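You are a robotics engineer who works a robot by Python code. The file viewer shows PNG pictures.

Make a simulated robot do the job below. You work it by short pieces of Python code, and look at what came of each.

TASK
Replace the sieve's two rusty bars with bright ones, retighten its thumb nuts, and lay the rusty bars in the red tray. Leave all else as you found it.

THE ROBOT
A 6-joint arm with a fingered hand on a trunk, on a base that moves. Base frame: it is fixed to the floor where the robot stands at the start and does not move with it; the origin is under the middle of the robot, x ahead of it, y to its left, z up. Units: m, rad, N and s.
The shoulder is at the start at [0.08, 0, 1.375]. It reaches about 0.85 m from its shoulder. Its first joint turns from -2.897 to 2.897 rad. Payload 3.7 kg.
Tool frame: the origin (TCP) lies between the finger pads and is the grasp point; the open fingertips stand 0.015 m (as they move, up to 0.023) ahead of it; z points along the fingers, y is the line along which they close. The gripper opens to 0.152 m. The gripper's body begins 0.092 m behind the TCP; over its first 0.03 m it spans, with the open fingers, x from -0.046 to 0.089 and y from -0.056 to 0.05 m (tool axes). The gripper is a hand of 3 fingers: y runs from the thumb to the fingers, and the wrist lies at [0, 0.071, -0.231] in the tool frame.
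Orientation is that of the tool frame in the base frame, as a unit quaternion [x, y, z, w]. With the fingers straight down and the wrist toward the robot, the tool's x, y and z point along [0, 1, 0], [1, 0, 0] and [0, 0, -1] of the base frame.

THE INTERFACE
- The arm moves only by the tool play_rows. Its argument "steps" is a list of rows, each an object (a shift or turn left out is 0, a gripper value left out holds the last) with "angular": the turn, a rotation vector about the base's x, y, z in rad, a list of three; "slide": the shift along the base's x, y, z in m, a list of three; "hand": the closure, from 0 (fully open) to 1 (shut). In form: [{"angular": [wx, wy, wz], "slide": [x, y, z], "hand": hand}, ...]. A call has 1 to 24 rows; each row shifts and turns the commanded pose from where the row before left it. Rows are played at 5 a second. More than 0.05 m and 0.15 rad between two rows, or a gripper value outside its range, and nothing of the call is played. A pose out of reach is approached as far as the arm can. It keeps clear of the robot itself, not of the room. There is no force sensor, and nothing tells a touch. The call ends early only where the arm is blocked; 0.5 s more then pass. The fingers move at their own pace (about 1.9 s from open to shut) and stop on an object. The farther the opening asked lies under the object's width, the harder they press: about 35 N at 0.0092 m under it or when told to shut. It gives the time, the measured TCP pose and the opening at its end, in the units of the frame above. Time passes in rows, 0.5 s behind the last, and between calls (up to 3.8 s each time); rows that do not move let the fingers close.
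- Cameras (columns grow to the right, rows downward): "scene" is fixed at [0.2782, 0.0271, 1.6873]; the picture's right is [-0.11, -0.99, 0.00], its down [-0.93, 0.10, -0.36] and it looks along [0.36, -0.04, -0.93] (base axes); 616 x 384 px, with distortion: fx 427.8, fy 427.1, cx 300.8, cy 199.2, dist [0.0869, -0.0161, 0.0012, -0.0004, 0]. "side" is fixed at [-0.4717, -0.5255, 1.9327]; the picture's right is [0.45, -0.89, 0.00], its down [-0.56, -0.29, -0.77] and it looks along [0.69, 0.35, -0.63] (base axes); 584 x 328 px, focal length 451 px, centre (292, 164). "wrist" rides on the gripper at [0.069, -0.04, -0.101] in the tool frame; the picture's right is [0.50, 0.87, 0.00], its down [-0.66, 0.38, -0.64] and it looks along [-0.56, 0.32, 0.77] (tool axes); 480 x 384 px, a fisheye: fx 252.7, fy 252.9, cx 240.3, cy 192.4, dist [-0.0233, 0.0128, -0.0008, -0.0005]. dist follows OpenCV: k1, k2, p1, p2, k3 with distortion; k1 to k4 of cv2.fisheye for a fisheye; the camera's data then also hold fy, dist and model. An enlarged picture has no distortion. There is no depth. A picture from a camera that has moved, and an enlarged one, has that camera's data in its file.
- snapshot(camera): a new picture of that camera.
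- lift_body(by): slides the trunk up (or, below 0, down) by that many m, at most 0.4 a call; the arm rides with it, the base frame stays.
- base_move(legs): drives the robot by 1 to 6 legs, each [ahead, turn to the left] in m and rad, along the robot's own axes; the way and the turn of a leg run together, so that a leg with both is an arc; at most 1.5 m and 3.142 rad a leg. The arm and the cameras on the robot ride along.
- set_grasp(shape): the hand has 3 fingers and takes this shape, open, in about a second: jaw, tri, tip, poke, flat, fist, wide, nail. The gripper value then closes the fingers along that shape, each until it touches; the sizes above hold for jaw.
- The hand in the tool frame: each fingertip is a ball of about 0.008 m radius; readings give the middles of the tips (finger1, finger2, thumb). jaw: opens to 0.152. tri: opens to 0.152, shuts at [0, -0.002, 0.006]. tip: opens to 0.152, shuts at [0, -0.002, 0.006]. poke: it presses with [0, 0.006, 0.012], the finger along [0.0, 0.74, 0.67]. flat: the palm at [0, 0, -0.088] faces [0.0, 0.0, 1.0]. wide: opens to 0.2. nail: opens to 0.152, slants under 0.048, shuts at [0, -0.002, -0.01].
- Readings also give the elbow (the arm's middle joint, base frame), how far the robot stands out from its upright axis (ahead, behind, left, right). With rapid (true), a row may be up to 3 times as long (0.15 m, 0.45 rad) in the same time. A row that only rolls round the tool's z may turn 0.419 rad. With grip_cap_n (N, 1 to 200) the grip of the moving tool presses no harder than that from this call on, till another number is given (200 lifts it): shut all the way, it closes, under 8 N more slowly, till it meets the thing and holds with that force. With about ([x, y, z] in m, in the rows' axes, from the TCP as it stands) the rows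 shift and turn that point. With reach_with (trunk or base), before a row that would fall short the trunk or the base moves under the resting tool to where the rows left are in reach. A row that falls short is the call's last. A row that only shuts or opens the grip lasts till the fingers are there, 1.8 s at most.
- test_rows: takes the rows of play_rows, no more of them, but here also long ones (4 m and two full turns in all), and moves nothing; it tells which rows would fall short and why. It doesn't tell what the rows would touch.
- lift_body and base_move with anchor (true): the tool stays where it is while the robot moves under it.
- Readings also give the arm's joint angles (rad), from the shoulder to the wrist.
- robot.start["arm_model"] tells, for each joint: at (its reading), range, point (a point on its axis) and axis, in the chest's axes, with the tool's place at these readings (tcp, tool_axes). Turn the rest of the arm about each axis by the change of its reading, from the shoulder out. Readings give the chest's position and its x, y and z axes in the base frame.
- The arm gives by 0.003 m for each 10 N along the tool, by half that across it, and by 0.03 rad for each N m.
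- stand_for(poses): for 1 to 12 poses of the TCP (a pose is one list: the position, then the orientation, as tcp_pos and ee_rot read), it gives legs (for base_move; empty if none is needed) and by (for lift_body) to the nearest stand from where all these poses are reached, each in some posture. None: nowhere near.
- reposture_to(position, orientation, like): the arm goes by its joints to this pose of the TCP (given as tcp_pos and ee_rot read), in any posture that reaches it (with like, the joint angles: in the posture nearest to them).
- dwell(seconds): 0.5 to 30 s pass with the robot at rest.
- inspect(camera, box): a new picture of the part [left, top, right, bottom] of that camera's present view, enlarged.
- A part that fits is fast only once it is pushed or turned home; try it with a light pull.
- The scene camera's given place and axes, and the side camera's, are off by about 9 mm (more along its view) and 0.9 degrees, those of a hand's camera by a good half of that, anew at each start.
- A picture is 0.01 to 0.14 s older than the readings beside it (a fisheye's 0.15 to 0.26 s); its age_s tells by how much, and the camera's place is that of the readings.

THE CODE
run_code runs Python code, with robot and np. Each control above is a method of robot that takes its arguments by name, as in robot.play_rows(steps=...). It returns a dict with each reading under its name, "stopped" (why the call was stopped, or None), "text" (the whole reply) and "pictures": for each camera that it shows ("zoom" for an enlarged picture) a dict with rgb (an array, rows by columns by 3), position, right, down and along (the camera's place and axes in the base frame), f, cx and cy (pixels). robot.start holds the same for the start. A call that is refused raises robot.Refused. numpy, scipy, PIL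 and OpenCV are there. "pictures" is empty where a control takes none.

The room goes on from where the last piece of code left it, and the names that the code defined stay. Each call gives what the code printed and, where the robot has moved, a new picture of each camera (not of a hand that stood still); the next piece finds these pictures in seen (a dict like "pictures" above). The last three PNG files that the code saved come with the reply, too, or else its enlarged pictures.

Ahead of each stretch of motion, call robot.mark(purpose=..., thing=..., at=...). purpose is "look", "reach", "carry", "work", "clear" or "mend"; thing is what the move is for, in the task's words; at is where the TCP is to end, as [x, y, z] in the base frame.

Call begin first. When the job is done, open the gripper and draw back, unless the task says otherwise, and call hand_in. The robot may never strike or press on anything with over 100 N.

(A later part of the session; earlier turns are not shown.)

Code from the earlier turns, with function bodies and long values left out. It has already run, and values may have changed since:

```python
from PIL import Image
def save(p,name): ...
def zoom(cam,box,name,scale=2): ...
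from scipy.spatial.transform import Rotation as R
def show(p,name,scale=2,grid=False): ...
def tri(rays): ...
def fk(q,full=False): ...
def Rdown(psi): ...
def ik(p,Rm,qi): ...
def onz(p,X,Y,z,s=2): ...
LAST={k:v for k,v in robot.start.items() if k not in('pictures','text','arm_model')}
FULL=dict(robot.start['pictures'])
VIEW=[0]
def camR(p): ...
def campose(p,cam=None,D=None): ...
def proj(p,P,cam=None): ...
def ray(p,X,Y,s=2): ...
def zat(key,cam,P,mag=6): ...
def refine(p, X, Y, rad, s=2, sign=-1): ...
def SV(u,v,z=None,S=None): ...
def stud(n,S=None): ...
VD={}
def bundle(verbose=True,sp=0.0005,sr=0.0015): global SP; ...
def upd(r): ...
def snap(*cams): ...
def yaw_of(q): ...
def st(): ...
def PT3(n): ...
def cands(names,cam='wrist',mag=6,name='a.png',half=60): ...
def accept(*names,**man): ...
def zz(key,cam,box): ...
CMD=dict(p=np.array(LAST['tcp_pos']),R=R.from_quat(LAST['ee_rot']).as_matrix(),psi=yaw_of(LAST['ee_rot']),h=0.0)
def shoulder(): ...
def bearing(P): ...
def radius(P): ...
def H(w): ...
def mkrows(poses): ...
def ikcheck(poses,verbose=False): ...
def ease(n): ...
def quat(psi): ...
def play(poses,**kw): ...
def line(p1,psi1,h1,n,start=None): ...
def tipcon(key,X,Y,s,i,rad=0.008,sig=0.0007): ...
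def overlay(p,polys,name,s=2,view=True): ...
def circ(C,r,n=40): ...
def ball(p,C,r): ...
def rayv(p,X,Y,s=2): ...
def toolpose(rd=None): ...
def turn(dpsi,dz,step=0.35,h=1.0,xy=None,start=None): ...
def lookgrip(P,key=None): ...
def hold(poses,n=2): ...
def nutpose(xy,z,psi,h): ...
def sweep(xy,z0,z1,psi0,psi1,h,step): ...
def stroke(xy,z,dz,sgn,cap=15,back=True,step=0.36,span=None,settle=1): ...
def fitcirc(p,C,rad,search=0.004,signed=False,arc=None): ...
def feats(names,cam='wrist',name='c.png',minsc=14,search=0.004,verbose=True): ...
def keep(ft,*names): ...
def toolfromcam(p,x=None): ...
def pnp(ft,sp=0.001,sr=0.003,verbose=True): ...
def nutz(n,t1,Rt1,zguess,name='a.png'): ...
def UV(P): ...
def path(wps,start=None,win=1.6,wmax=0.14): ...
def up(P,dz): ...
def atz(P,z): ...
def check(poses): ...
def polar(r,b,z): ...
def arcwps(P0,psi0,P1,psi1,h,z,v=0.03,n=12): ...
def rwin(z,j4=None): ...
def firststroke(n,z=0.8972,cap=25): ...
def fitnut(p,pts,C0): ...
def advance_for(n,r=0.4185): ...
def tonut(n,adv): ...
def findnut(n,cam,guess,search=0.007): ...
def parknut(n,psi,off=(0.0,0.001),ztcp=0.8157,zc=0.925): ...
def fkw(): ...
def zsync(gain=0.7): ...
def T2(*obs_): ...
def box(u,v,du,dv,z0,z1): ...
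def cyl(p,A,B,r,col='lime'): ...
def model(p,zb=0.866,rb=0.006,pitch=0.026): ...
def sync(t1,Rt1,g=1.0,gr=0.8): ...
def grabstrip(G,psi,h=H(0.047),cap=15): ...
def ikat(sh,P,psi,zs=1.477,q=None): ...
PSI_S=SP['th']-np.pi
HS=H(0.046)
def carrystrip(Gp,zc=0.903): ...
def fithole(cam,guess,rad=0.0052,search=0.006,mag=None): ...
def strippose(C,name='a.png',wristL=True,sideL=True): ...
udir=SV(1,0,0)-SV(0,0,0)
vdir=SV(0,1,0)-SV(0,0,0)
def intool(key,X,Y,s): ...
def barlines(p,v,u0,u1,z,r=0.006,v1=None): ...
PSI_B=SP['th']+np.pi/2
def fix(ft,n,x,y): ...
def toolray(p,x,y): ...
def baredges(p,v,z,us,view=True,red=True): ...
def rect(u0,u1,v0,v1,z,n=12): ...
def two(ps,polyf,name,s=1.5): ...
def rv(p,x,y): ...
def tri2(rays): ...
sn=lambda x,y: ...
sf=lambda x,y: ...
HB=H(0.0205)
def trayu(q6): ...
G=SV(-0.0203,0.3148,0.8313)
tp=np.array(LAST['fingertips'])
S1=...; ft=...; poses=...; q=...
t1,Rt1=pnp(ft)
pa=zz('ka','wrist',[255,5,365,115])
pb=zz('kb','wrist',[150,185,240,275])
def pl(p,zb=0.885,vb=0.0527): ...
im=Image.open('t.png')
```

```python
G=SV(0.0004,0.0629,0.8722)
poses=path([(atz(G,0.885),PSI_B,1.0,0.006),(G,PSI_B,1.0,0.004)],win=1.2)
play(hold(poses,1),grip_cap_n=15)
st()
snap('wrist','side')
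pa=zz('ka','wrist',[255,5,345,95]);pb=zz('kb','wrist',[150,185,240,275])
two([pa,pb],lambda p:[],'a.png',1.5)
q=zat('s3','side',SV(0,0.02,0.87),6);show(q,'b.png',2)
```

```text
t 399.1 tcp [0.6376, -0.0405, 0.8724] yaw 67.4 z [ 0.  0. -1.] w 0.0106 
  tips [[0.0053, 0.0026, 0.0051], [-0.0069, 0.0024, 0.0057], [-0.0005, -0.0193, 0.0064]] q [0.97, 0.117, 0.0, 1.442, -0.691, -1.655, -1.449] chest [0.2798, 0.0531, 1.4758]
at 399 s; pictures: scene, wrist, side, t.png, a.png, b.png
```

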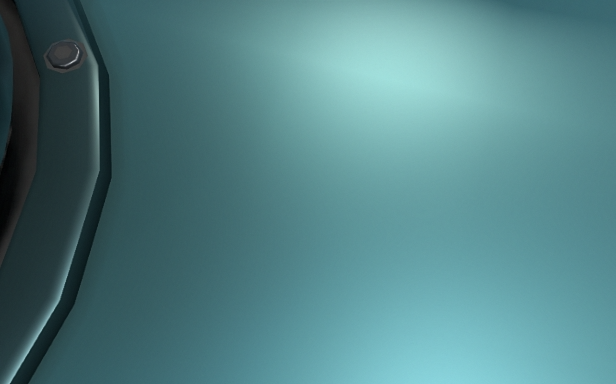

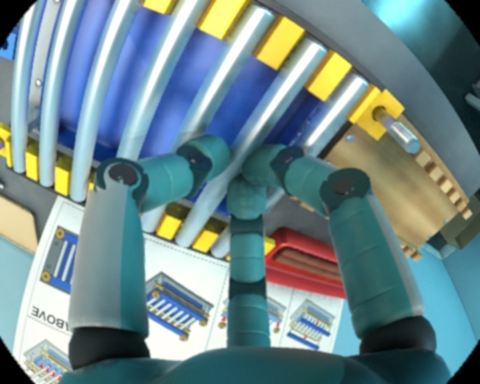

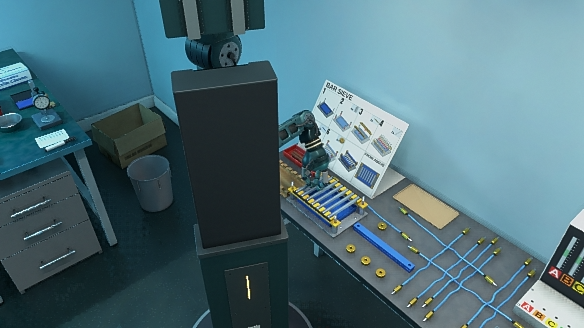

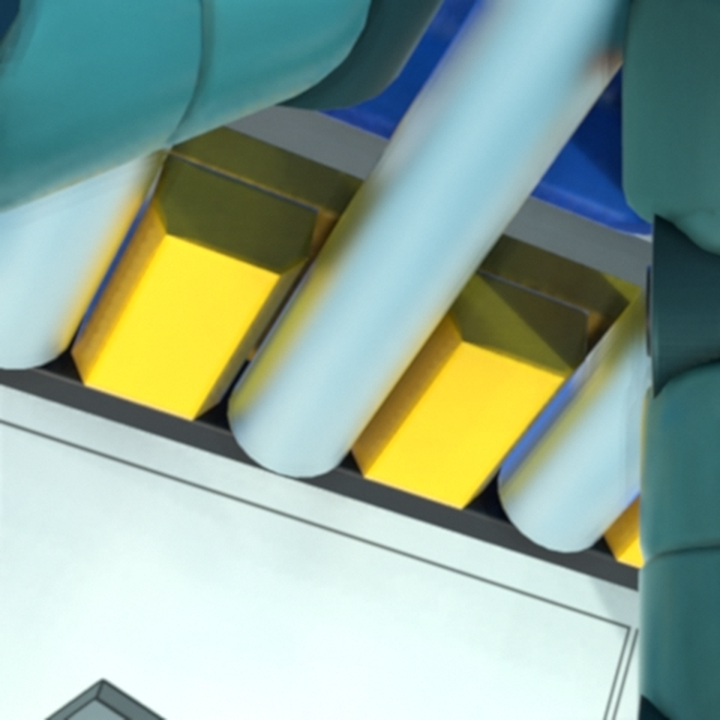

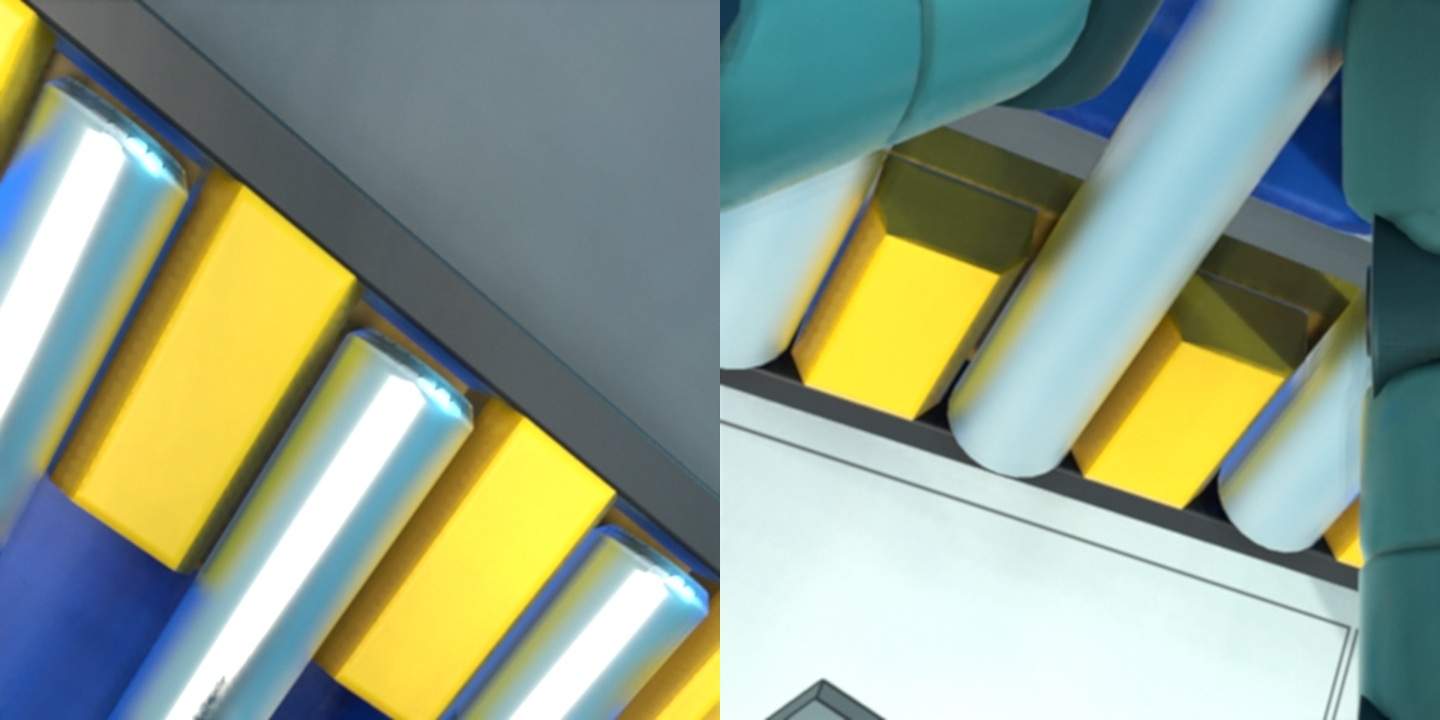

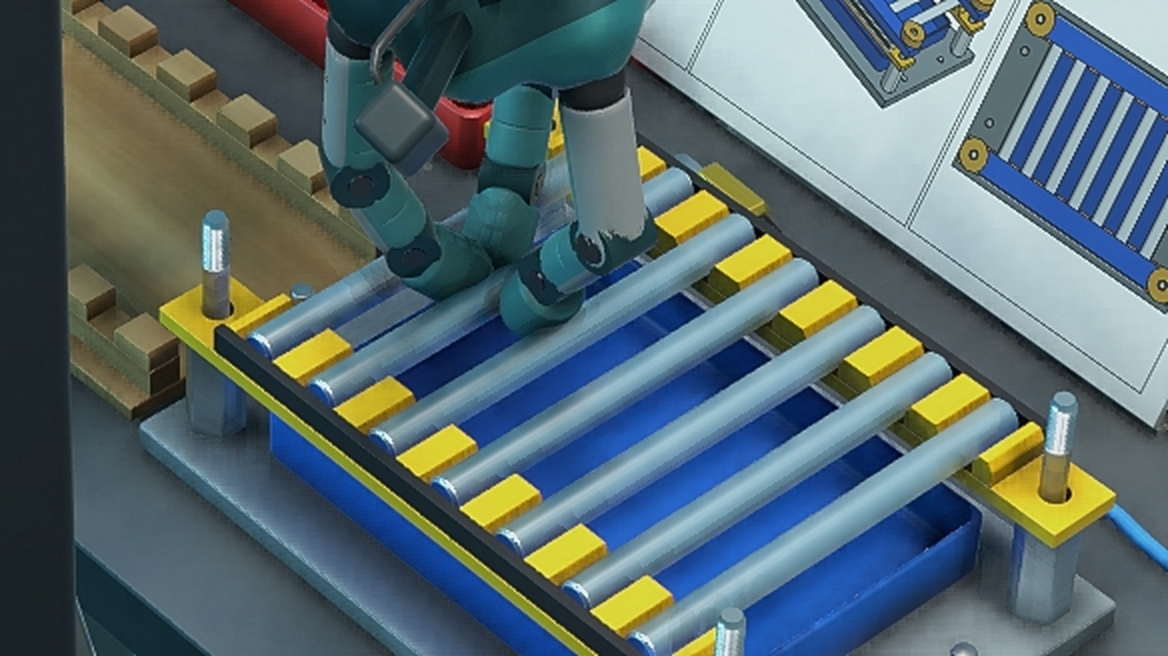

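```python
G=CMD['p'].copy();G1=SV(0.0004,0.0586,0.8728)
robot.mark(purpose='clear',thing='second bright bar',at=[float(x) for x in SV(0.01,0.045,0.925)])
poses=[((G+G1)/2,PSI_B,HB),(G1,PSI_B,HB),(G1,PSI_B,HB)]
poses+=path([(atz(G1,0.880),PSI_B,HB,0.004),(atz(G1,0.895),PSI_B,HB,0.012),(SV(0.01,0.045,0.925),PSI_B,HB,0.02)],start=poses[-1],win=1.2)
check(poses)
# plan the swing beforehand
A0=poses[-1][0];A1=SV(-0.003,-0.2549,0.922)
W=arcwps(A0,PSI_B,A1,PSI_S,HS,0.922,n=14)
W[-1]=(atz(A1,0.915),PSI_S,HS,0.03)
sw=path(W+[(atz(A1,0.885),PSI_S,HS,0.02)],start=(A0,PSI_B,0.0),win=2.0,wmax=0.24)
print(len(sw),[np.round(UV(P)[:2],3).tolist() for P,_,_ in sw]);print([round(h,2) for _,_,h in sw])
print('bad',ikcheck(poses+sw))
```

```text
24 [[0.015, 0.041], [0.031, 0.03], [0.052, 0.014], [0.072, -0.004], [0.085, -0.021], [0.089, -0.037], [0.086, -0.052], [0.082, -0.066], [0.077, -0.08], [0.071, -0.094], [0.065, -0.107], [0.058, -0.12], [0.051, -0.133], [0.043, -0.146], [0.034, -0.158], [0.027, -0.171], [0.022, -0.186], [0.017, -0.201], [0.012, -0.217], [0.006, -0.232], [0.0, -0.247], [-0.003, -0.254], [-0.003, -0.255], [-0.003, -0.255]]
[0.13, 0.44, 0.67, 0.7, 0.7, 0.7, 0.7, 0.7, 0.7, 0.7, 0.7, 0.7, 0.7, 0.7, 0.7, 0.7, 0.7, 0.7, 0.7, 0.7, 0.7, 0.7, 0.7, 0.7]
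bad 0
at 399 s; pictures: none, as the robot has not moved
```

```python
play(poses,grip_cap_n=15)
robot.mark(purpose='reach',thing='near blue strip',at=[float(x) for x in atz(A1,0.8095)])
upd(robot.set_grasp(shape='nail'));CMD['h']=0.0
play(sw,rapid=True,grip_cap_n=8)
r=upd(robot.lift_body(by=-0.035));CMD['p']=up(CMD['p'],-0.035)
st()
snap('wrist','side')
show(FULL['wrist'],'a.png',2)
q=zat('s3','side',SV(0,0.0,0.87),6);show(q,'b.png',2)
ft=feats(['NR','FR','scrFR','scrNR'])
```

```text
t 408.5 tcp [0.5121, -0.3324, 0.8501] yaw 157.6 z [-0.005  -0.0033 -1.    ] w 0.0473 
  tips [[0.0267, 0.0166, -0.0099], [-0.0268, 0.0159, -0.0103], [-0.0009, -0.0312, -0.0105]] q [2.037, 0.414, 0.0, 1.052, 0.611, -1.086, 2.033] chest [0.2795, 0.0532, 1.4415]
at 408 s; pictures: scene, wrist, side, a.png, b.png, c.png
```

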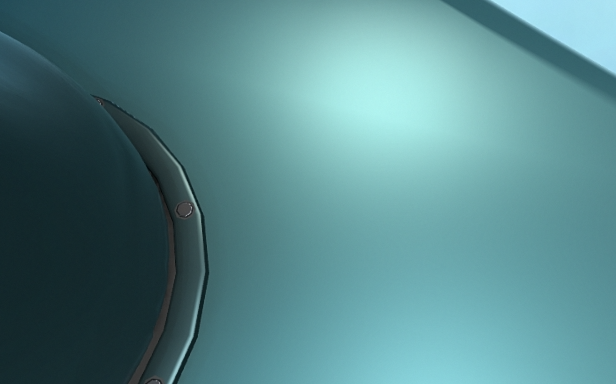

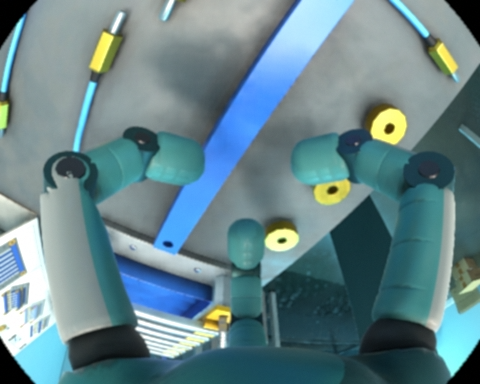

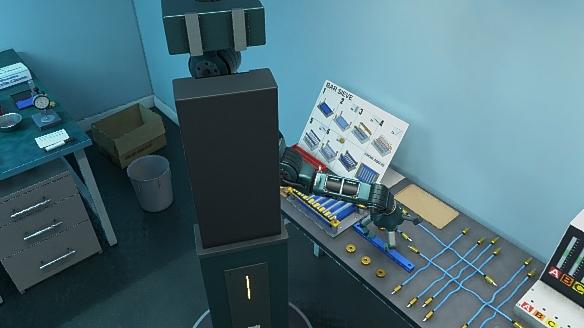

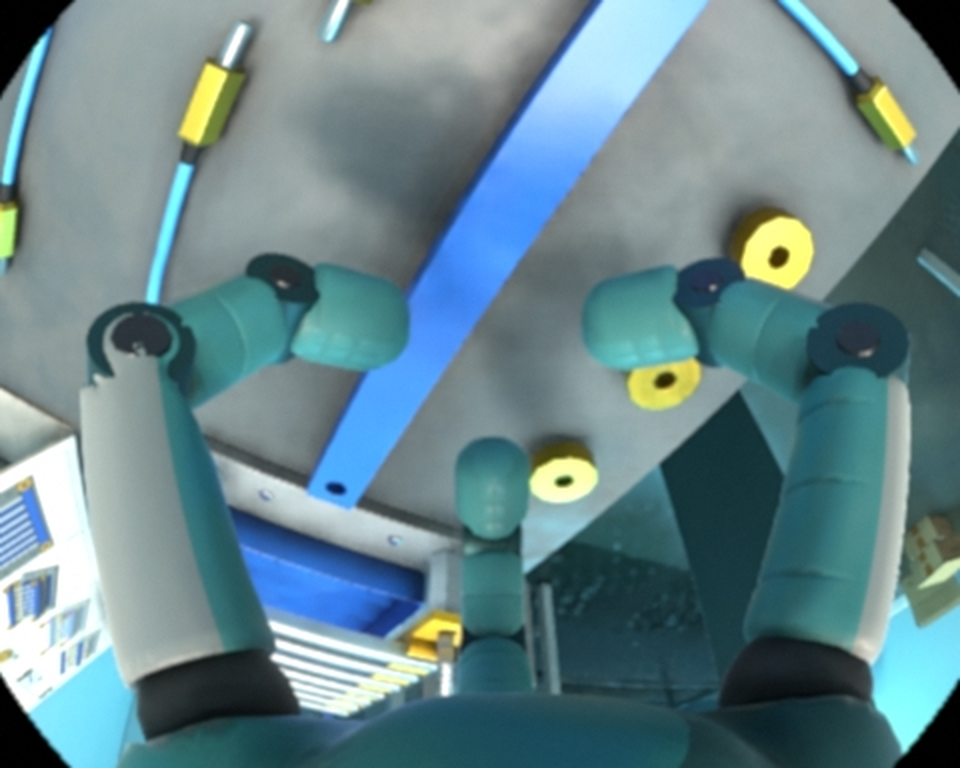

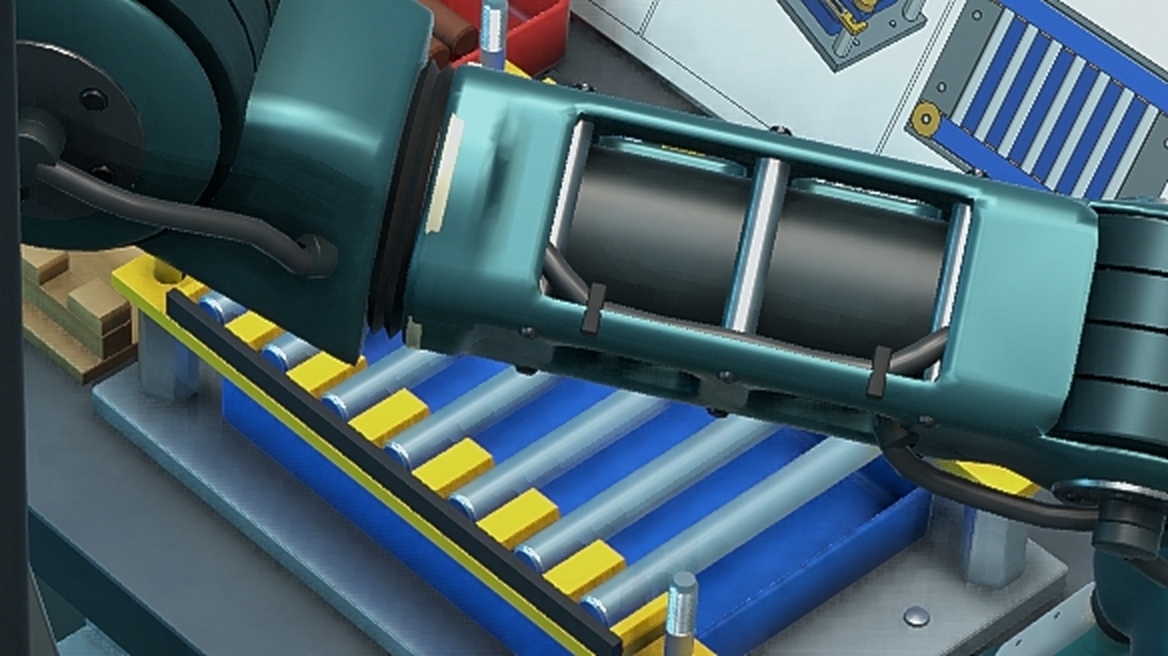

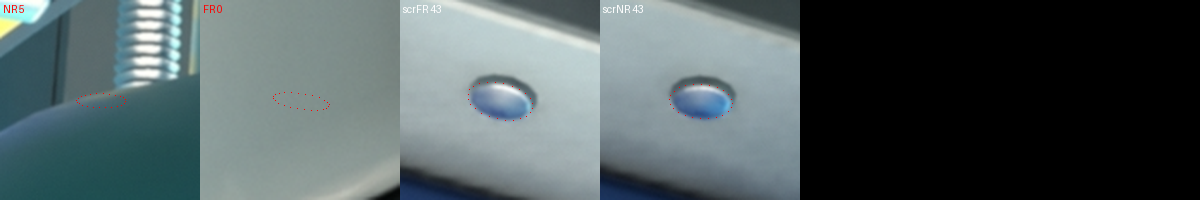

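```python
t1,Rt1=pnp(ft);print(UV(t1),UV(CMD['p']),UV(toolfromcam(FULL['wrist'])[0]))
pa=zz('ka','wrist',[220,0,370,150]);pb=zz('kb','wrist',[130,170,230,270])
def strect(z=0.8217,hl=(0.0071,-0.1468),hr=(0.0057,-0.3629)):
    L=SV(*hl,z);Rr=SV(*hr,z);d=(L-Rr)/np.linalg.norm(L-Rr);n=np.cross(d,[0,0,1])
    c=[L+0.012*d+0.011*n,L+0.012*d-0.011*n,Rr-0.012*d-0.011*n,Rr-0.012*d+0.011*n];c.append(c[0])
    P=[a+(b-a)*s for a,b in zip(c[:-1],c[1:]) for s in np.linspace(0,1,15)]
    tt=np.linspace(0,2*np.pi,25)
    return [(P,'yellow')]+[([C+0.00475*(np.cos(a)*d+np.sin(a)*n) for a in tt],'red') for C in (L,Rr)]
two([pa,pb],lambda p:strect(),'a.png',1.5)
```

```text
pnp tcp [ 0.513  -0.3321  0.8485] cam-only [ 0.5126 -0.3316  0.8477] cmd [ 0.5149 -0.3304  0.85  ] z [-0.0073 -0.0005 -1.    ] yaw 157.42 ['scrFR', 'scrNR']
[-0.0041 -0.2572  0.8485] [-0.003  -0.2549  0.85  ] [-0.0047 -0.2568  0.8477]
at 408 s; pictures: t.png, a.png
```

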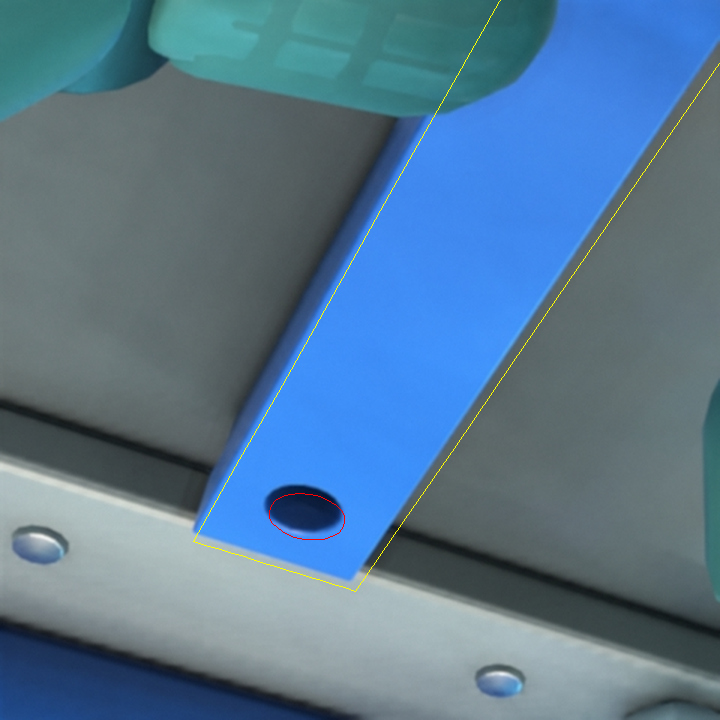

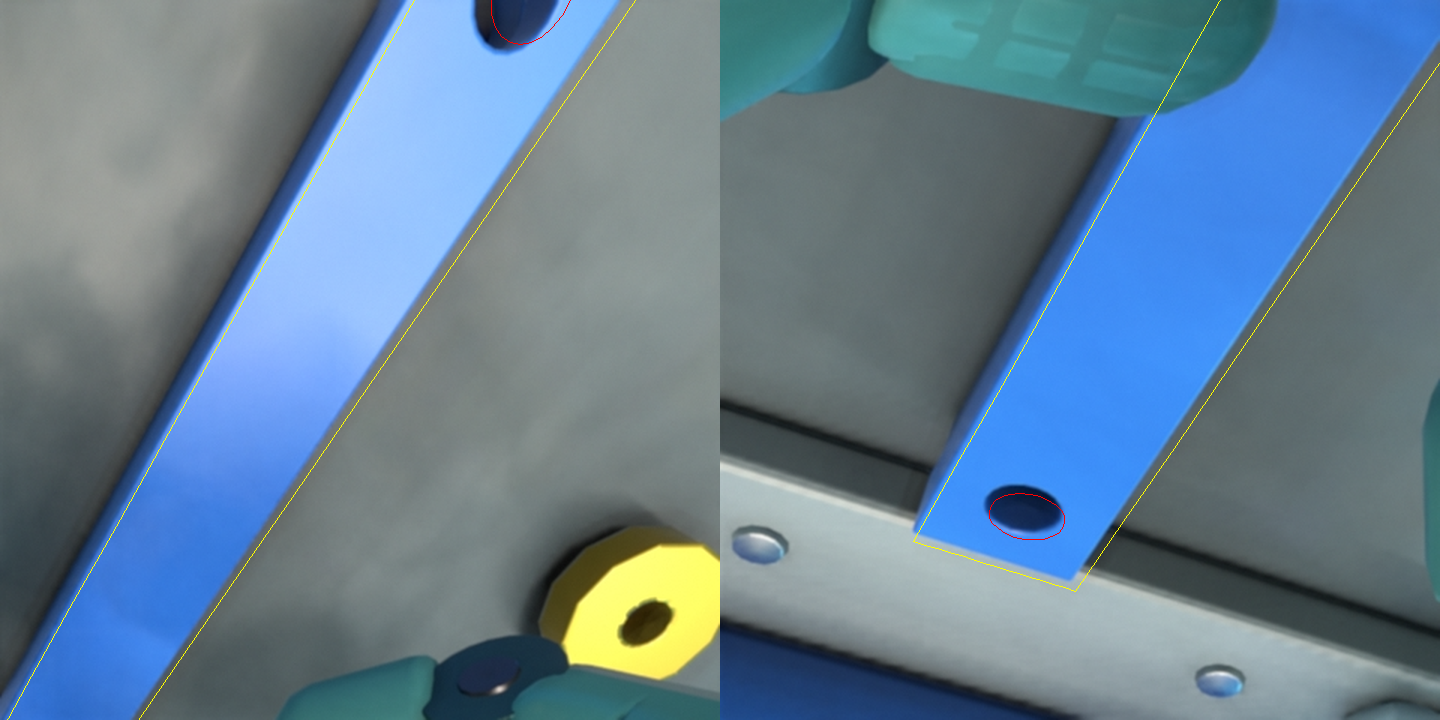

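```python
G=SV(-0.0015,-0.2524,0.8095)
poses=path([(atz(G,0.826),PSI_S,HS,0.012),(G,PSI_S,HS,0.007)],win=1.3)
poses+=[(G,PSI_S,1.0)];poses=hold(poses,1)
check(poses);play(poses,grip_cap_n=8)
st()
SN=SV(-0.066-0.0095,0,0.869)
robot.mark(purpose='carry',thing='near blue strip',at=[float(x) for x in SN])
poses=path([(up(G,0.008),PSI_S,1.0,0.004),(up(G,0.028),PSI_S,1.0,0.009)],win=1.3)
play(hold(poses,1),grip_cap_n=8)
st()
snap('wrist','side')
show(FULL['wrist'],'a.png',2)
q=zat('s3','side',SV(0,-0.255,0.84),5);show(q,'b.png',2)
```

```text
t 411.9 tcp [0.514, -0.3309, 0.809] yaw 157.6 z [-0.0044 -0.0006 -1.    ] w 0.0292 
  tips [[0.0148, 0.0087, -0.0083], [-0.0067, 0.0042, -0.0089], [0.0007, -0.0329, -0.0086]] q [2.032, 0.471, 0.0, 0.791, 0.689, -0.92, 1.892] chest [0.2796, 0.0532, 1.4415]
t 413.5 tcp [0.5136, -0.3308, 0.8383] yaw 157.7 z [-0.005  -0.0033 -1.    ] w 0.028 
  tips [[0.009, 0.0046, -0.0127], [-0.0062, 0.0029, -0.0116], [-0.0001, -0.031, -0.0093]] q [2.033, 0.422, 0.0, 0.99, 0.627, -1.04, 2.002] chest [0.2798, 0.053, 1.4415]
at 414 s; pictures: scene, wrist, side, a.png, b.png
```

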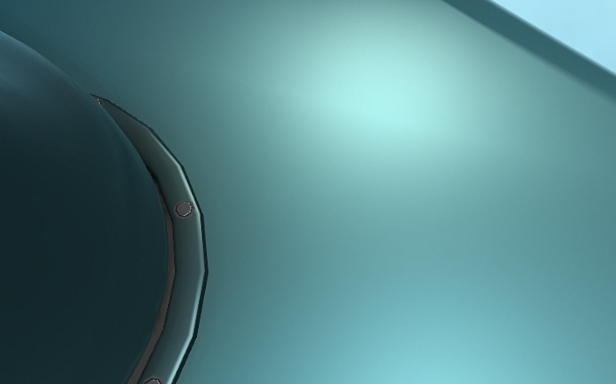

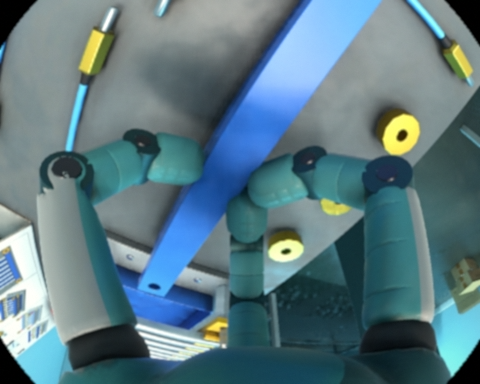

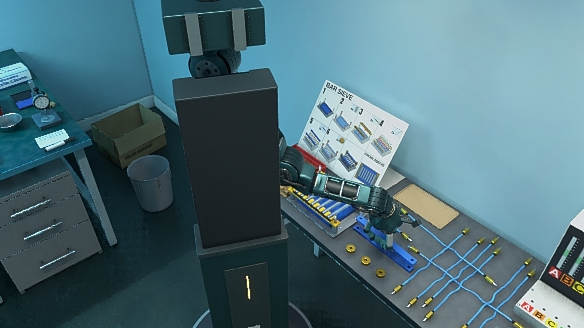

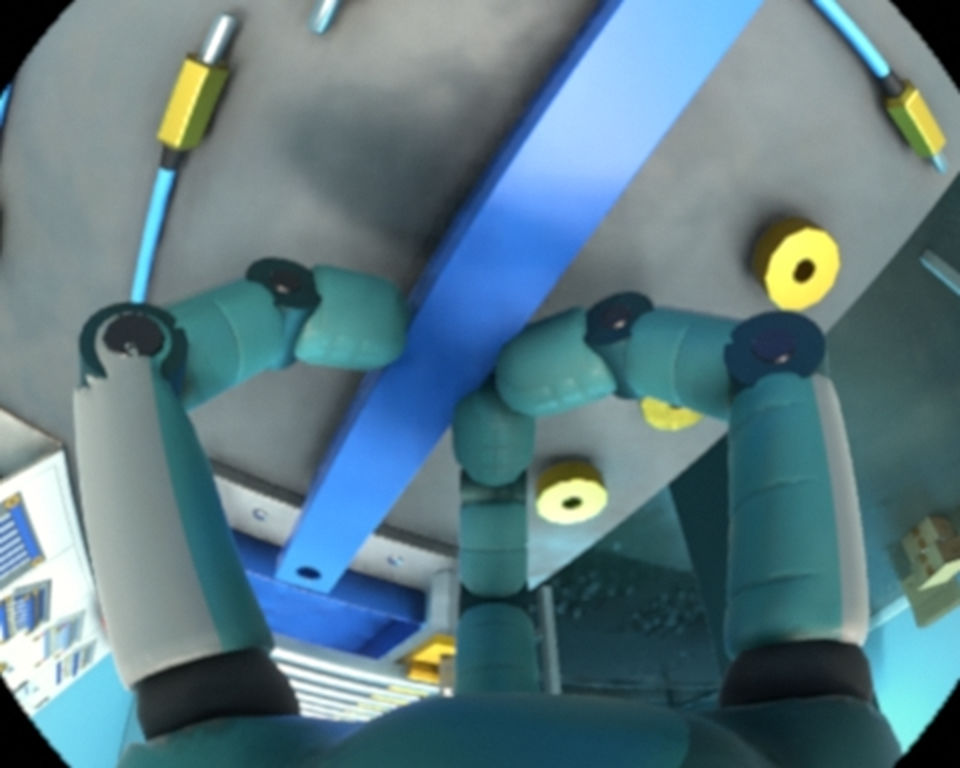

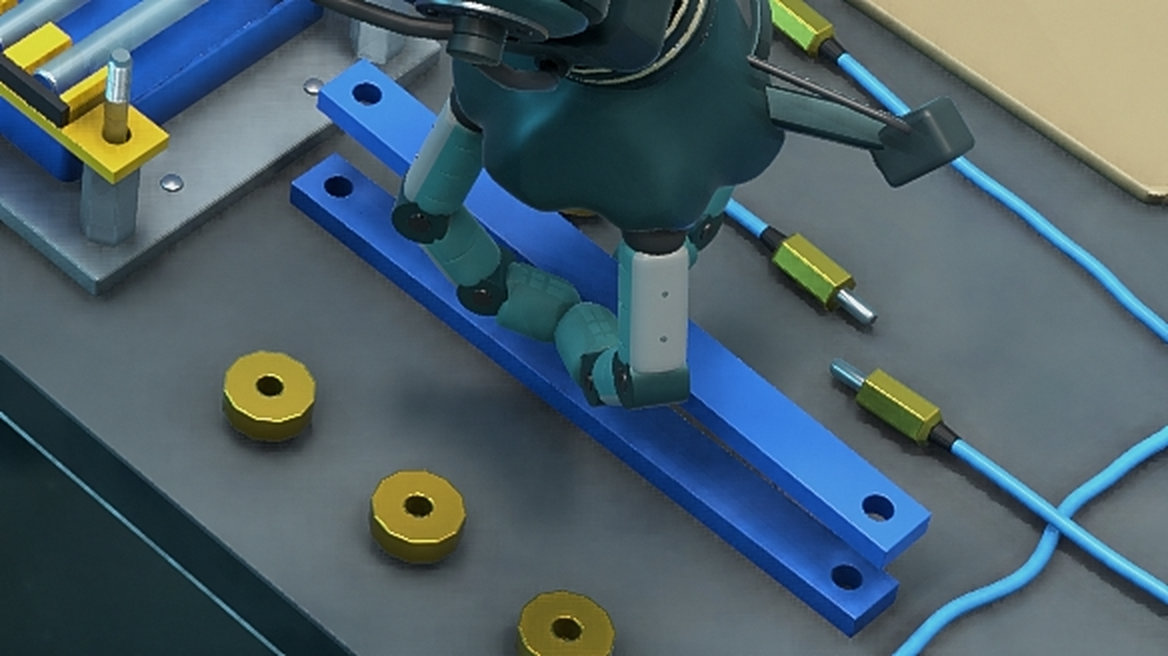

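```python
ft=feats(['scrFR','scrNR']);t1,Rt1=pnp(ft);print(UV(t1),UV(CMD['p']))
x,E=strippose(SV(0.0105,-0.2545,0.8485),'a.png')
print('centre',UV(x[:3]),'minus CMD',UV(x[:3])-UV(CMD['p']))
```

```text
pnp tcp [ 0.5141 -0.3304  0.836 ] cam-only [ 0.5148 -0.3292  0.8383] cmd [ 0.5173 -0.3287  0.8375] z [-0.0114 -0.0029 -0.9999] yaw 157.42 ['scrFR', 'scrNR']
[-0.0037 -0.2552  0.836 ] [-0.0015 -0.2524  0.8375]
left [ 0.0128 -0.1482  0.8532] right [ 0.0104 -0.3641  0.8436] yaw err deg -0.63 pitch 2.54 cost 5.27
centre [ 0.0116 -0.2562  0.8484] minus CMD [ 0.0131 -0.0038  0.0109]
at 414 s; pictures: c.png, a.png
```

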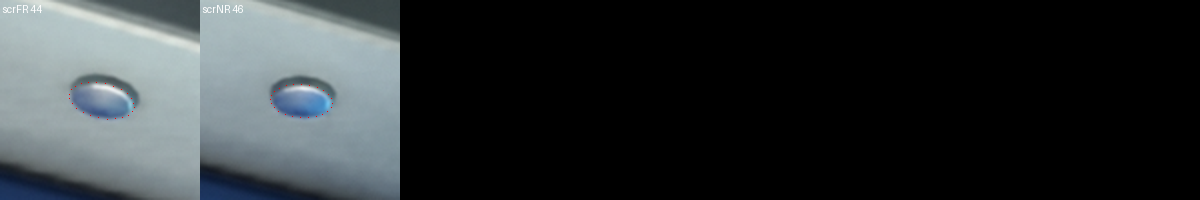

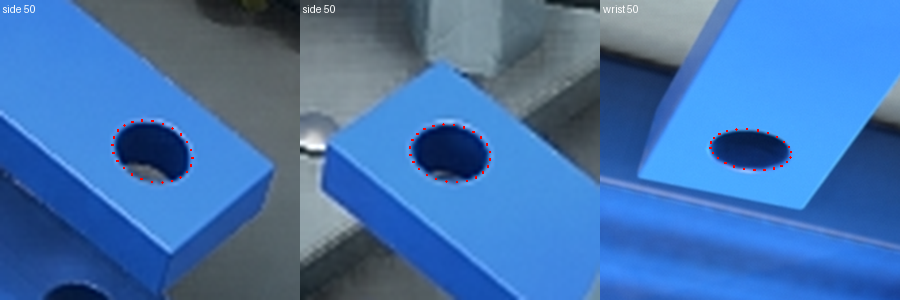

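```python
CMD['tilt']=np.zeros(3)
def playt(poses,tilt=None,nb=None,**kw):
    """like play, with a lean of the tool (rotation vector) blended in over the first nb rows"""
    t0=CMD['tilt'].copy();t1=t0 if tilt is None else np.array(tilt,float);nb=nb or len(poses)
    rows=[];p=CMD['p'].copy();Rm=CMD['R'].copy()
    for i,(P,psi,h) in enumerate(poses):
        s=min(1,(i+1)/nb);s=s*s*(3-2*s);Rn=R.from_rotvec(t0+(t1-t0)*s).as_matrix()@Rdown(psi)
        rows.append(dict(slide=[float(x) for x in np.array(P)-p],angular=[float(x) for x in R.from_matrix(Rn@Rm.T).as_rotvec()],hand=float(h)));p=np.array(P,float);Rm=Rn
    for i in range(0,len(rows),24):
        r=upd(robot.play_rows(steps=rows[i:i+24],**kw))
        if r.get('stopped'): print(r['text']);raise RuntimeError('stopped')
    CMD.update(p=p,R=Rm,psi=poses[-1][1],h=poses[-1][2],tilt=t1)
    return r
P0=CMD['p'].copy();psi1=PSI_S+np.radians(0.63)
SN=SV(-0.0791,0.003,0.900)
poses=path([(atz(P0,0.882),PSI_S,1.0,0.014),(SV(-0.025,-0.205,0.908),psi1,1.0,0.018),(SV(-0.075,-0.03,0.908),psi1,1.0,0.022),(atz(SN,0.906),psi1,1.0,0.012),(SN,psi1,1.0,0.005)],win=2.2)
print(len(poses));check(poses)
playt(hold(poses,2),tilt=-0.044*udir,nb=10,grip_cap_n=10)
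st()
snap('wrist','side')
show(FULL['wrist'],'a.png',2)
q=zat('s3','side',SV(-0.066,0,0.89),5);show(q,'b.png',2)
ft=feats(['NL','FL','FR','scrFL','scrNL','scrFR','scrNR','rack1','rack2','rack3','rack4'])
```

```text
21
t 418.2 tcp [0.54, -0.0638, 0.9] yaw 157.7 z [-0.0165 -0.04   -0.9991] w 0.0281 
  tips [[0.0079, 0.0048, -0.0129], [-0.0062, 0.0029, -0.0116], [0.0004, -0.0307, -0.0102]] q [1.494, -0.302, 0.0, 2.101, 0.232, -1.138, 2.719] chest [0.2797, 0.0533, 1.4415]
at 418 s; pictures: scene, wrist, side, a.png, b.png, c.png
```

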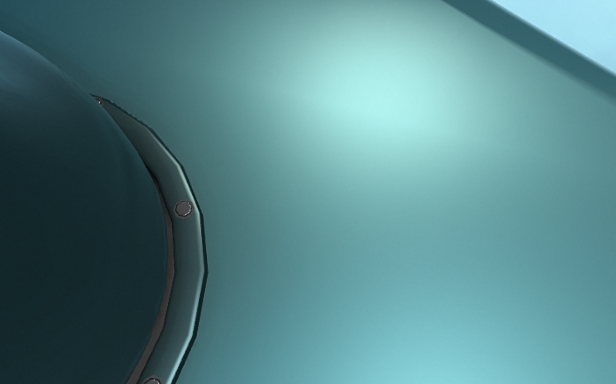

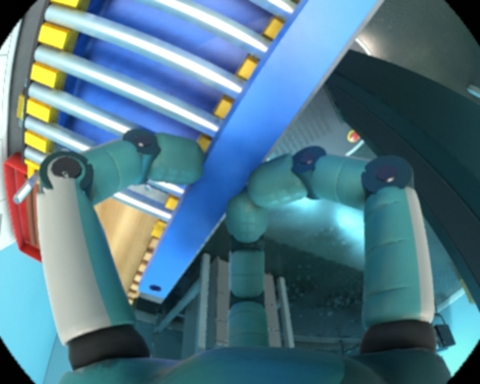

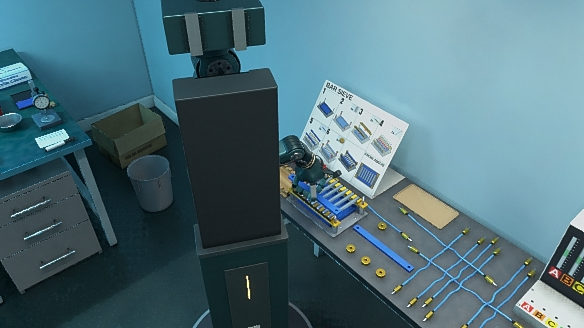

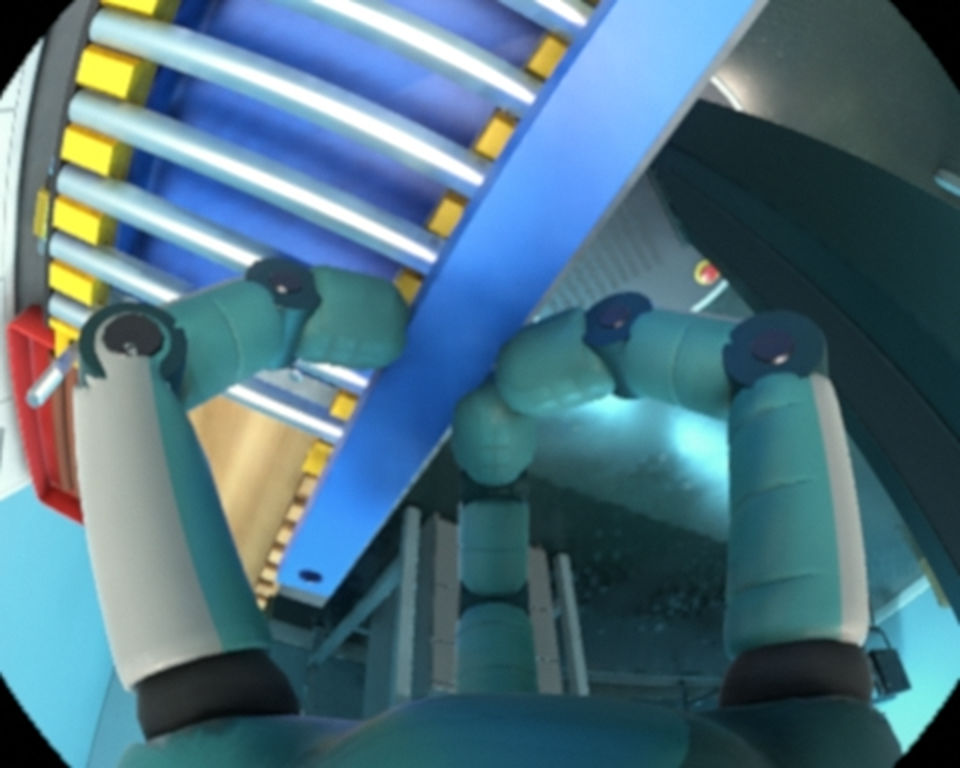

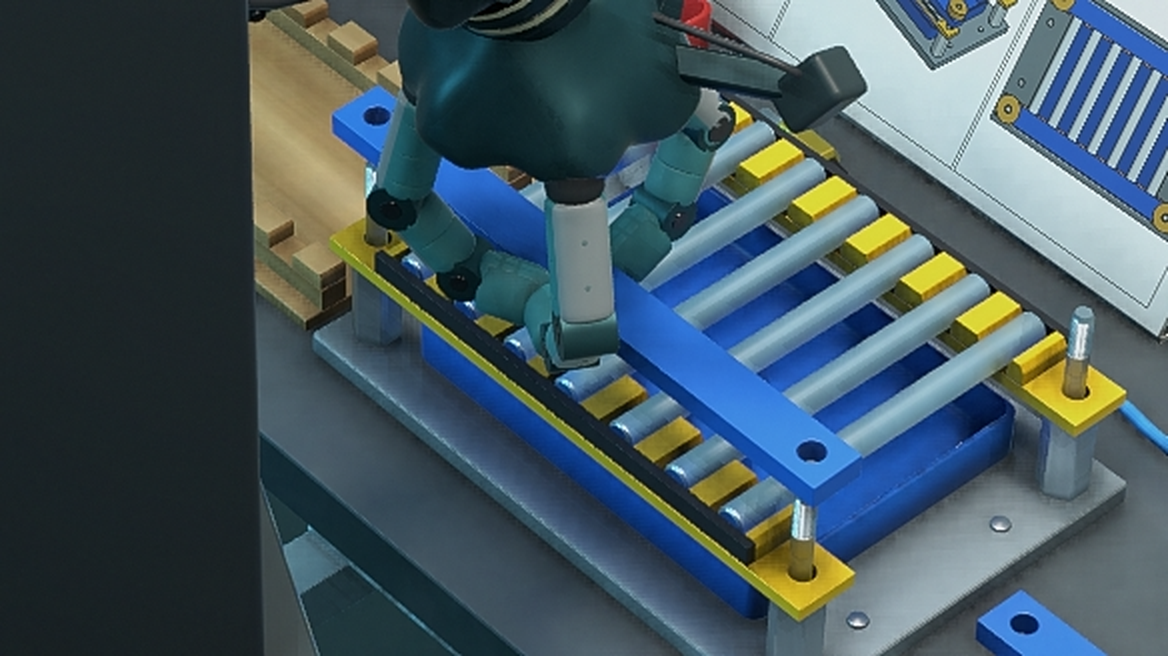

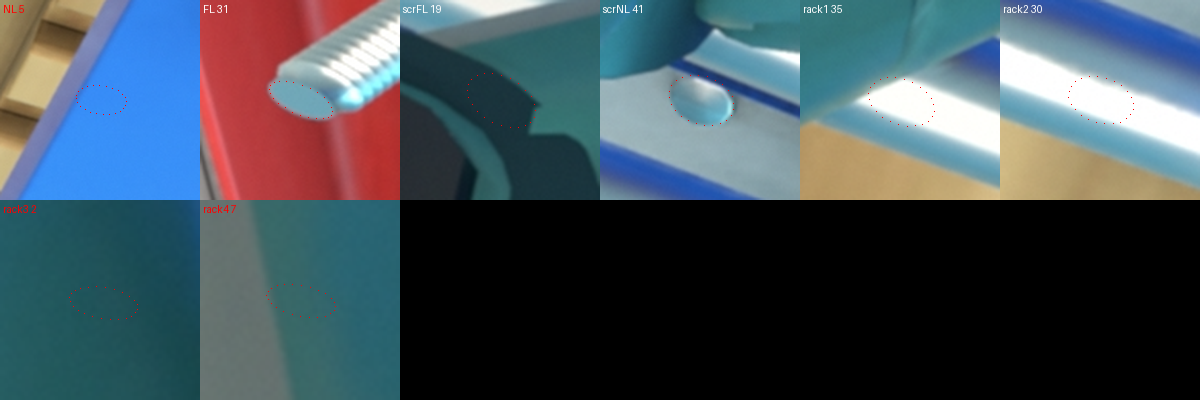

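```python
ft={k:ft[k] for k in ('FL','scrNL')}
t1,Rt1=pnp(ft);print(UV(t1),UV(CMD['p']))
x,E=strippose(SV(-0.066,0,0.911),'a.png')
def strmodel(E,th=0.010):
    L,Rr=E;d=(L-Rr)/np.linalg.norm(L-Rr);n=np.cross(d,[0,0,1]);n/=np.linalg.norm(n);w=np.cross(n,d);w*=np.sign(w[2]);out=[]
    tt=np.linspace(0,2*np.pi,25)
    for dz,col in ((0,'yellow'),(-th,'orange')):
        c=[L+0.012*d+0.011*n,L+0.012*d-0.011*n,Rr-0.012*d-0.011*n,Rr-0.012*d+0.011*n];c.append(c[0])
        out.append(([a+(b-a)*s+dz*w for a,b in zip(c[:-1],c[1:]) for s in np.linspace(0,1,15)],col))
    return out+[([C+0.0052*(np.cos(a)*d+np.sin(a)*n) for a in tt],'red') for C in (L,Rr)]
def studmodel(names):
    tt=np.linspace(0,2*np.pi,25);out=[]
    for n in names:
        S=stud(n);out+=cyl(FULL['side'],up(S,-0.001),up(S,-0.035),0.004) if False else []
        for dz,r_ in ((0,0.0029),(-0.0012,0.004),(-0.012,0.004),(-0.024,0.004)):
            out.append(([up(S,dz)+r_*(np.cos(a)*udir+np.sin(a)*vdir) for a in tt],'magenta'))
    return out
pa=zz('ka','wrist',[250,0,400,150]);pb=zz('kb','wrist',[110,220,210,320])
two([pa,pb],lambda p:strmodel(E),'b.png',1.5)
def sidecrops(E,names,name):
    ims=[]
    for n in names:
        p=zat('sc'+n,'side',up(stud(n),0.002),6);overlay(p,strmodel(E)+studmodel([n]),'t.png',6);im=Image.open('t.png');w,h=im.size
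        ims.append(np.asarray(im.crop((w//2-350,h//2-350,w//2+350,h//2+350))))
    Image.fromarray(np.hstack(ims)).save(name)
sidecrops(E,['NL','NR'],'c.png')
```

```text
pnp tcp [ 0.5417 -0.064   0.8994] cam-only [ 0.5418 -0.0641  0.9008] cmd [ 0.5436 -0.0631  0.9   ] z [-0.0182 -0.0391 -0.9991] yaw 157.8 ['FL', 'scrNL']
[-0.0805  0.0015  0.8994] [-0.0791  0.003   0.9   ]
left [-0.0658  0.1081  0.9139] right [-0.0649 -0.1079  0.9109] yaw err deg 0.24 pitch 0.77 cost 0.36
at 418 s; pictures: a.png, b.png, c.png
```

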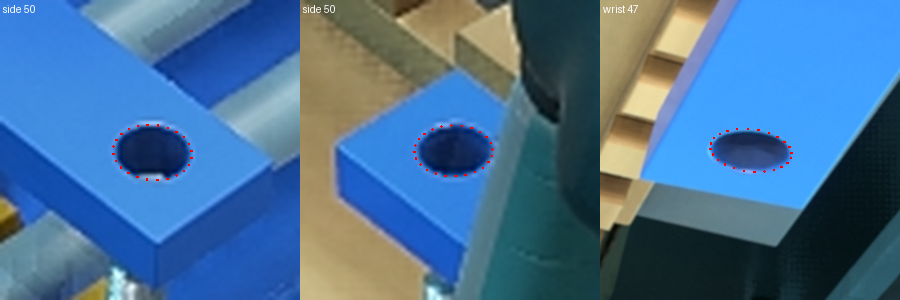

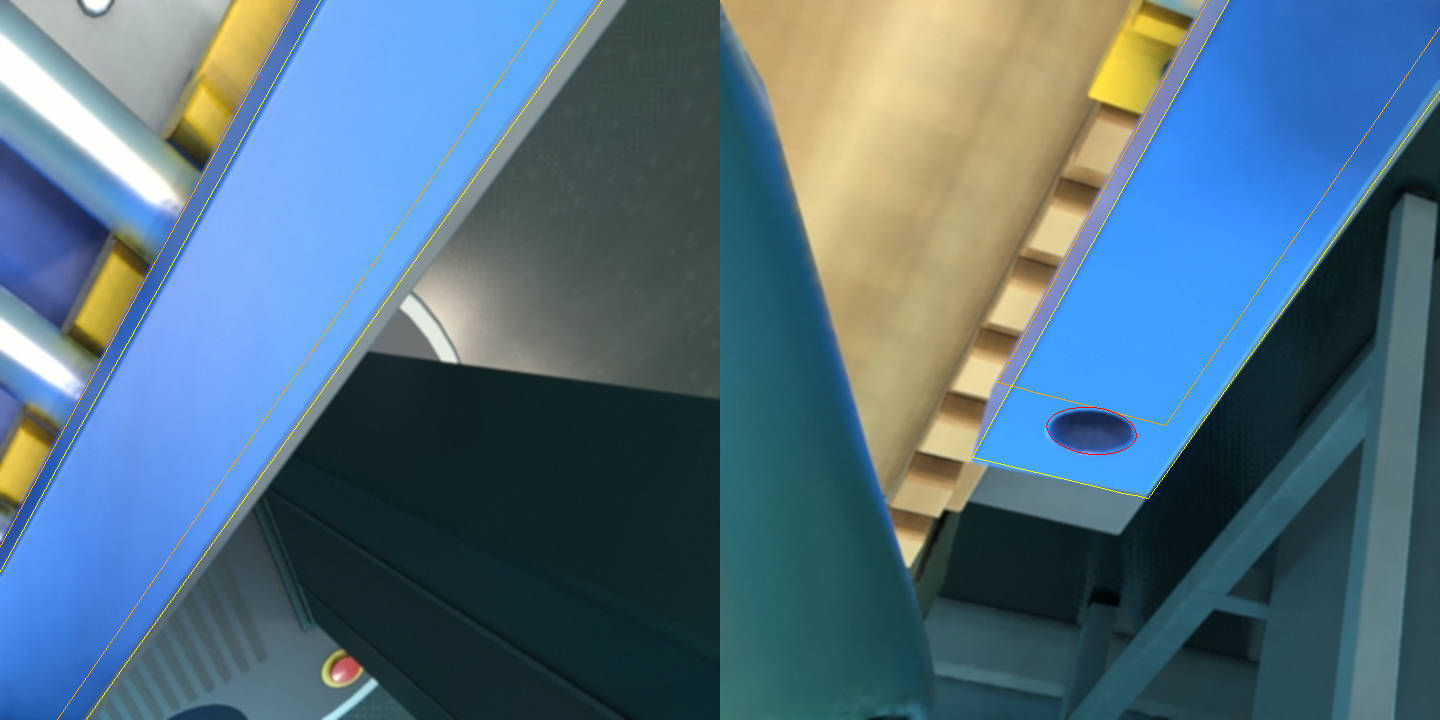

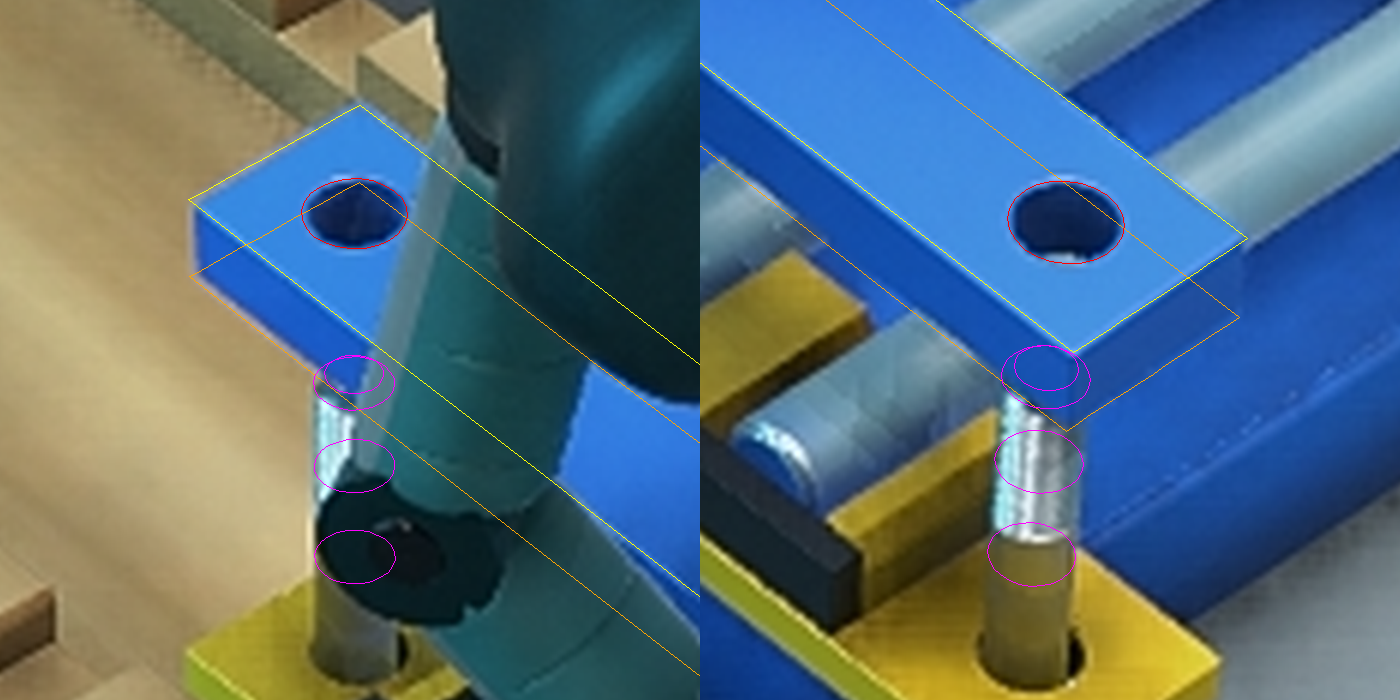

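```python
psi2=CMD['psi']-np.radians(0.24);G=SV(-0.0797,0.0028,0.884)
poses=path([(atz(G,0.895),psi2,1.0,0.003),(G,psi2,1.0,0.004)],win=1.2)
playt(hold(poses,1),tilt=-0.0565*udir,nb=2,grip_cap_n=10)
st()
snap('wrist','side')
VD[('wrist',VIEW[0])]=np.zeros(6)
E2=(SV(-0.066,0.108,0.8964),SV(-0.066,-0.108,0.8964))
sidecrops(E2,['NL','NR'],'c.png')
pb=zz('kb','wrist',[110,220,210,320]);show(pb,'b.png',1.5)
```

```text
t 419.7 tcp [0.5406, -0.0659, 0.8834] yaw 157.9 z [-0.0181 -0.0483 -0.9987] w 0.0281 
  tips [[0.0079, 0.0048, -0.0129], [-0.0062, 0.0029, -0.0116], [0.0004, -0.0307, -0.0102]] q [1.491, -0.307, 0.0, 2.044, 0.232, -1.073, 2.702] chest [0.2796, 0.0533, 1.4415]
at 420 s; pictures: scene, wrist, side, c.png, b.png
```

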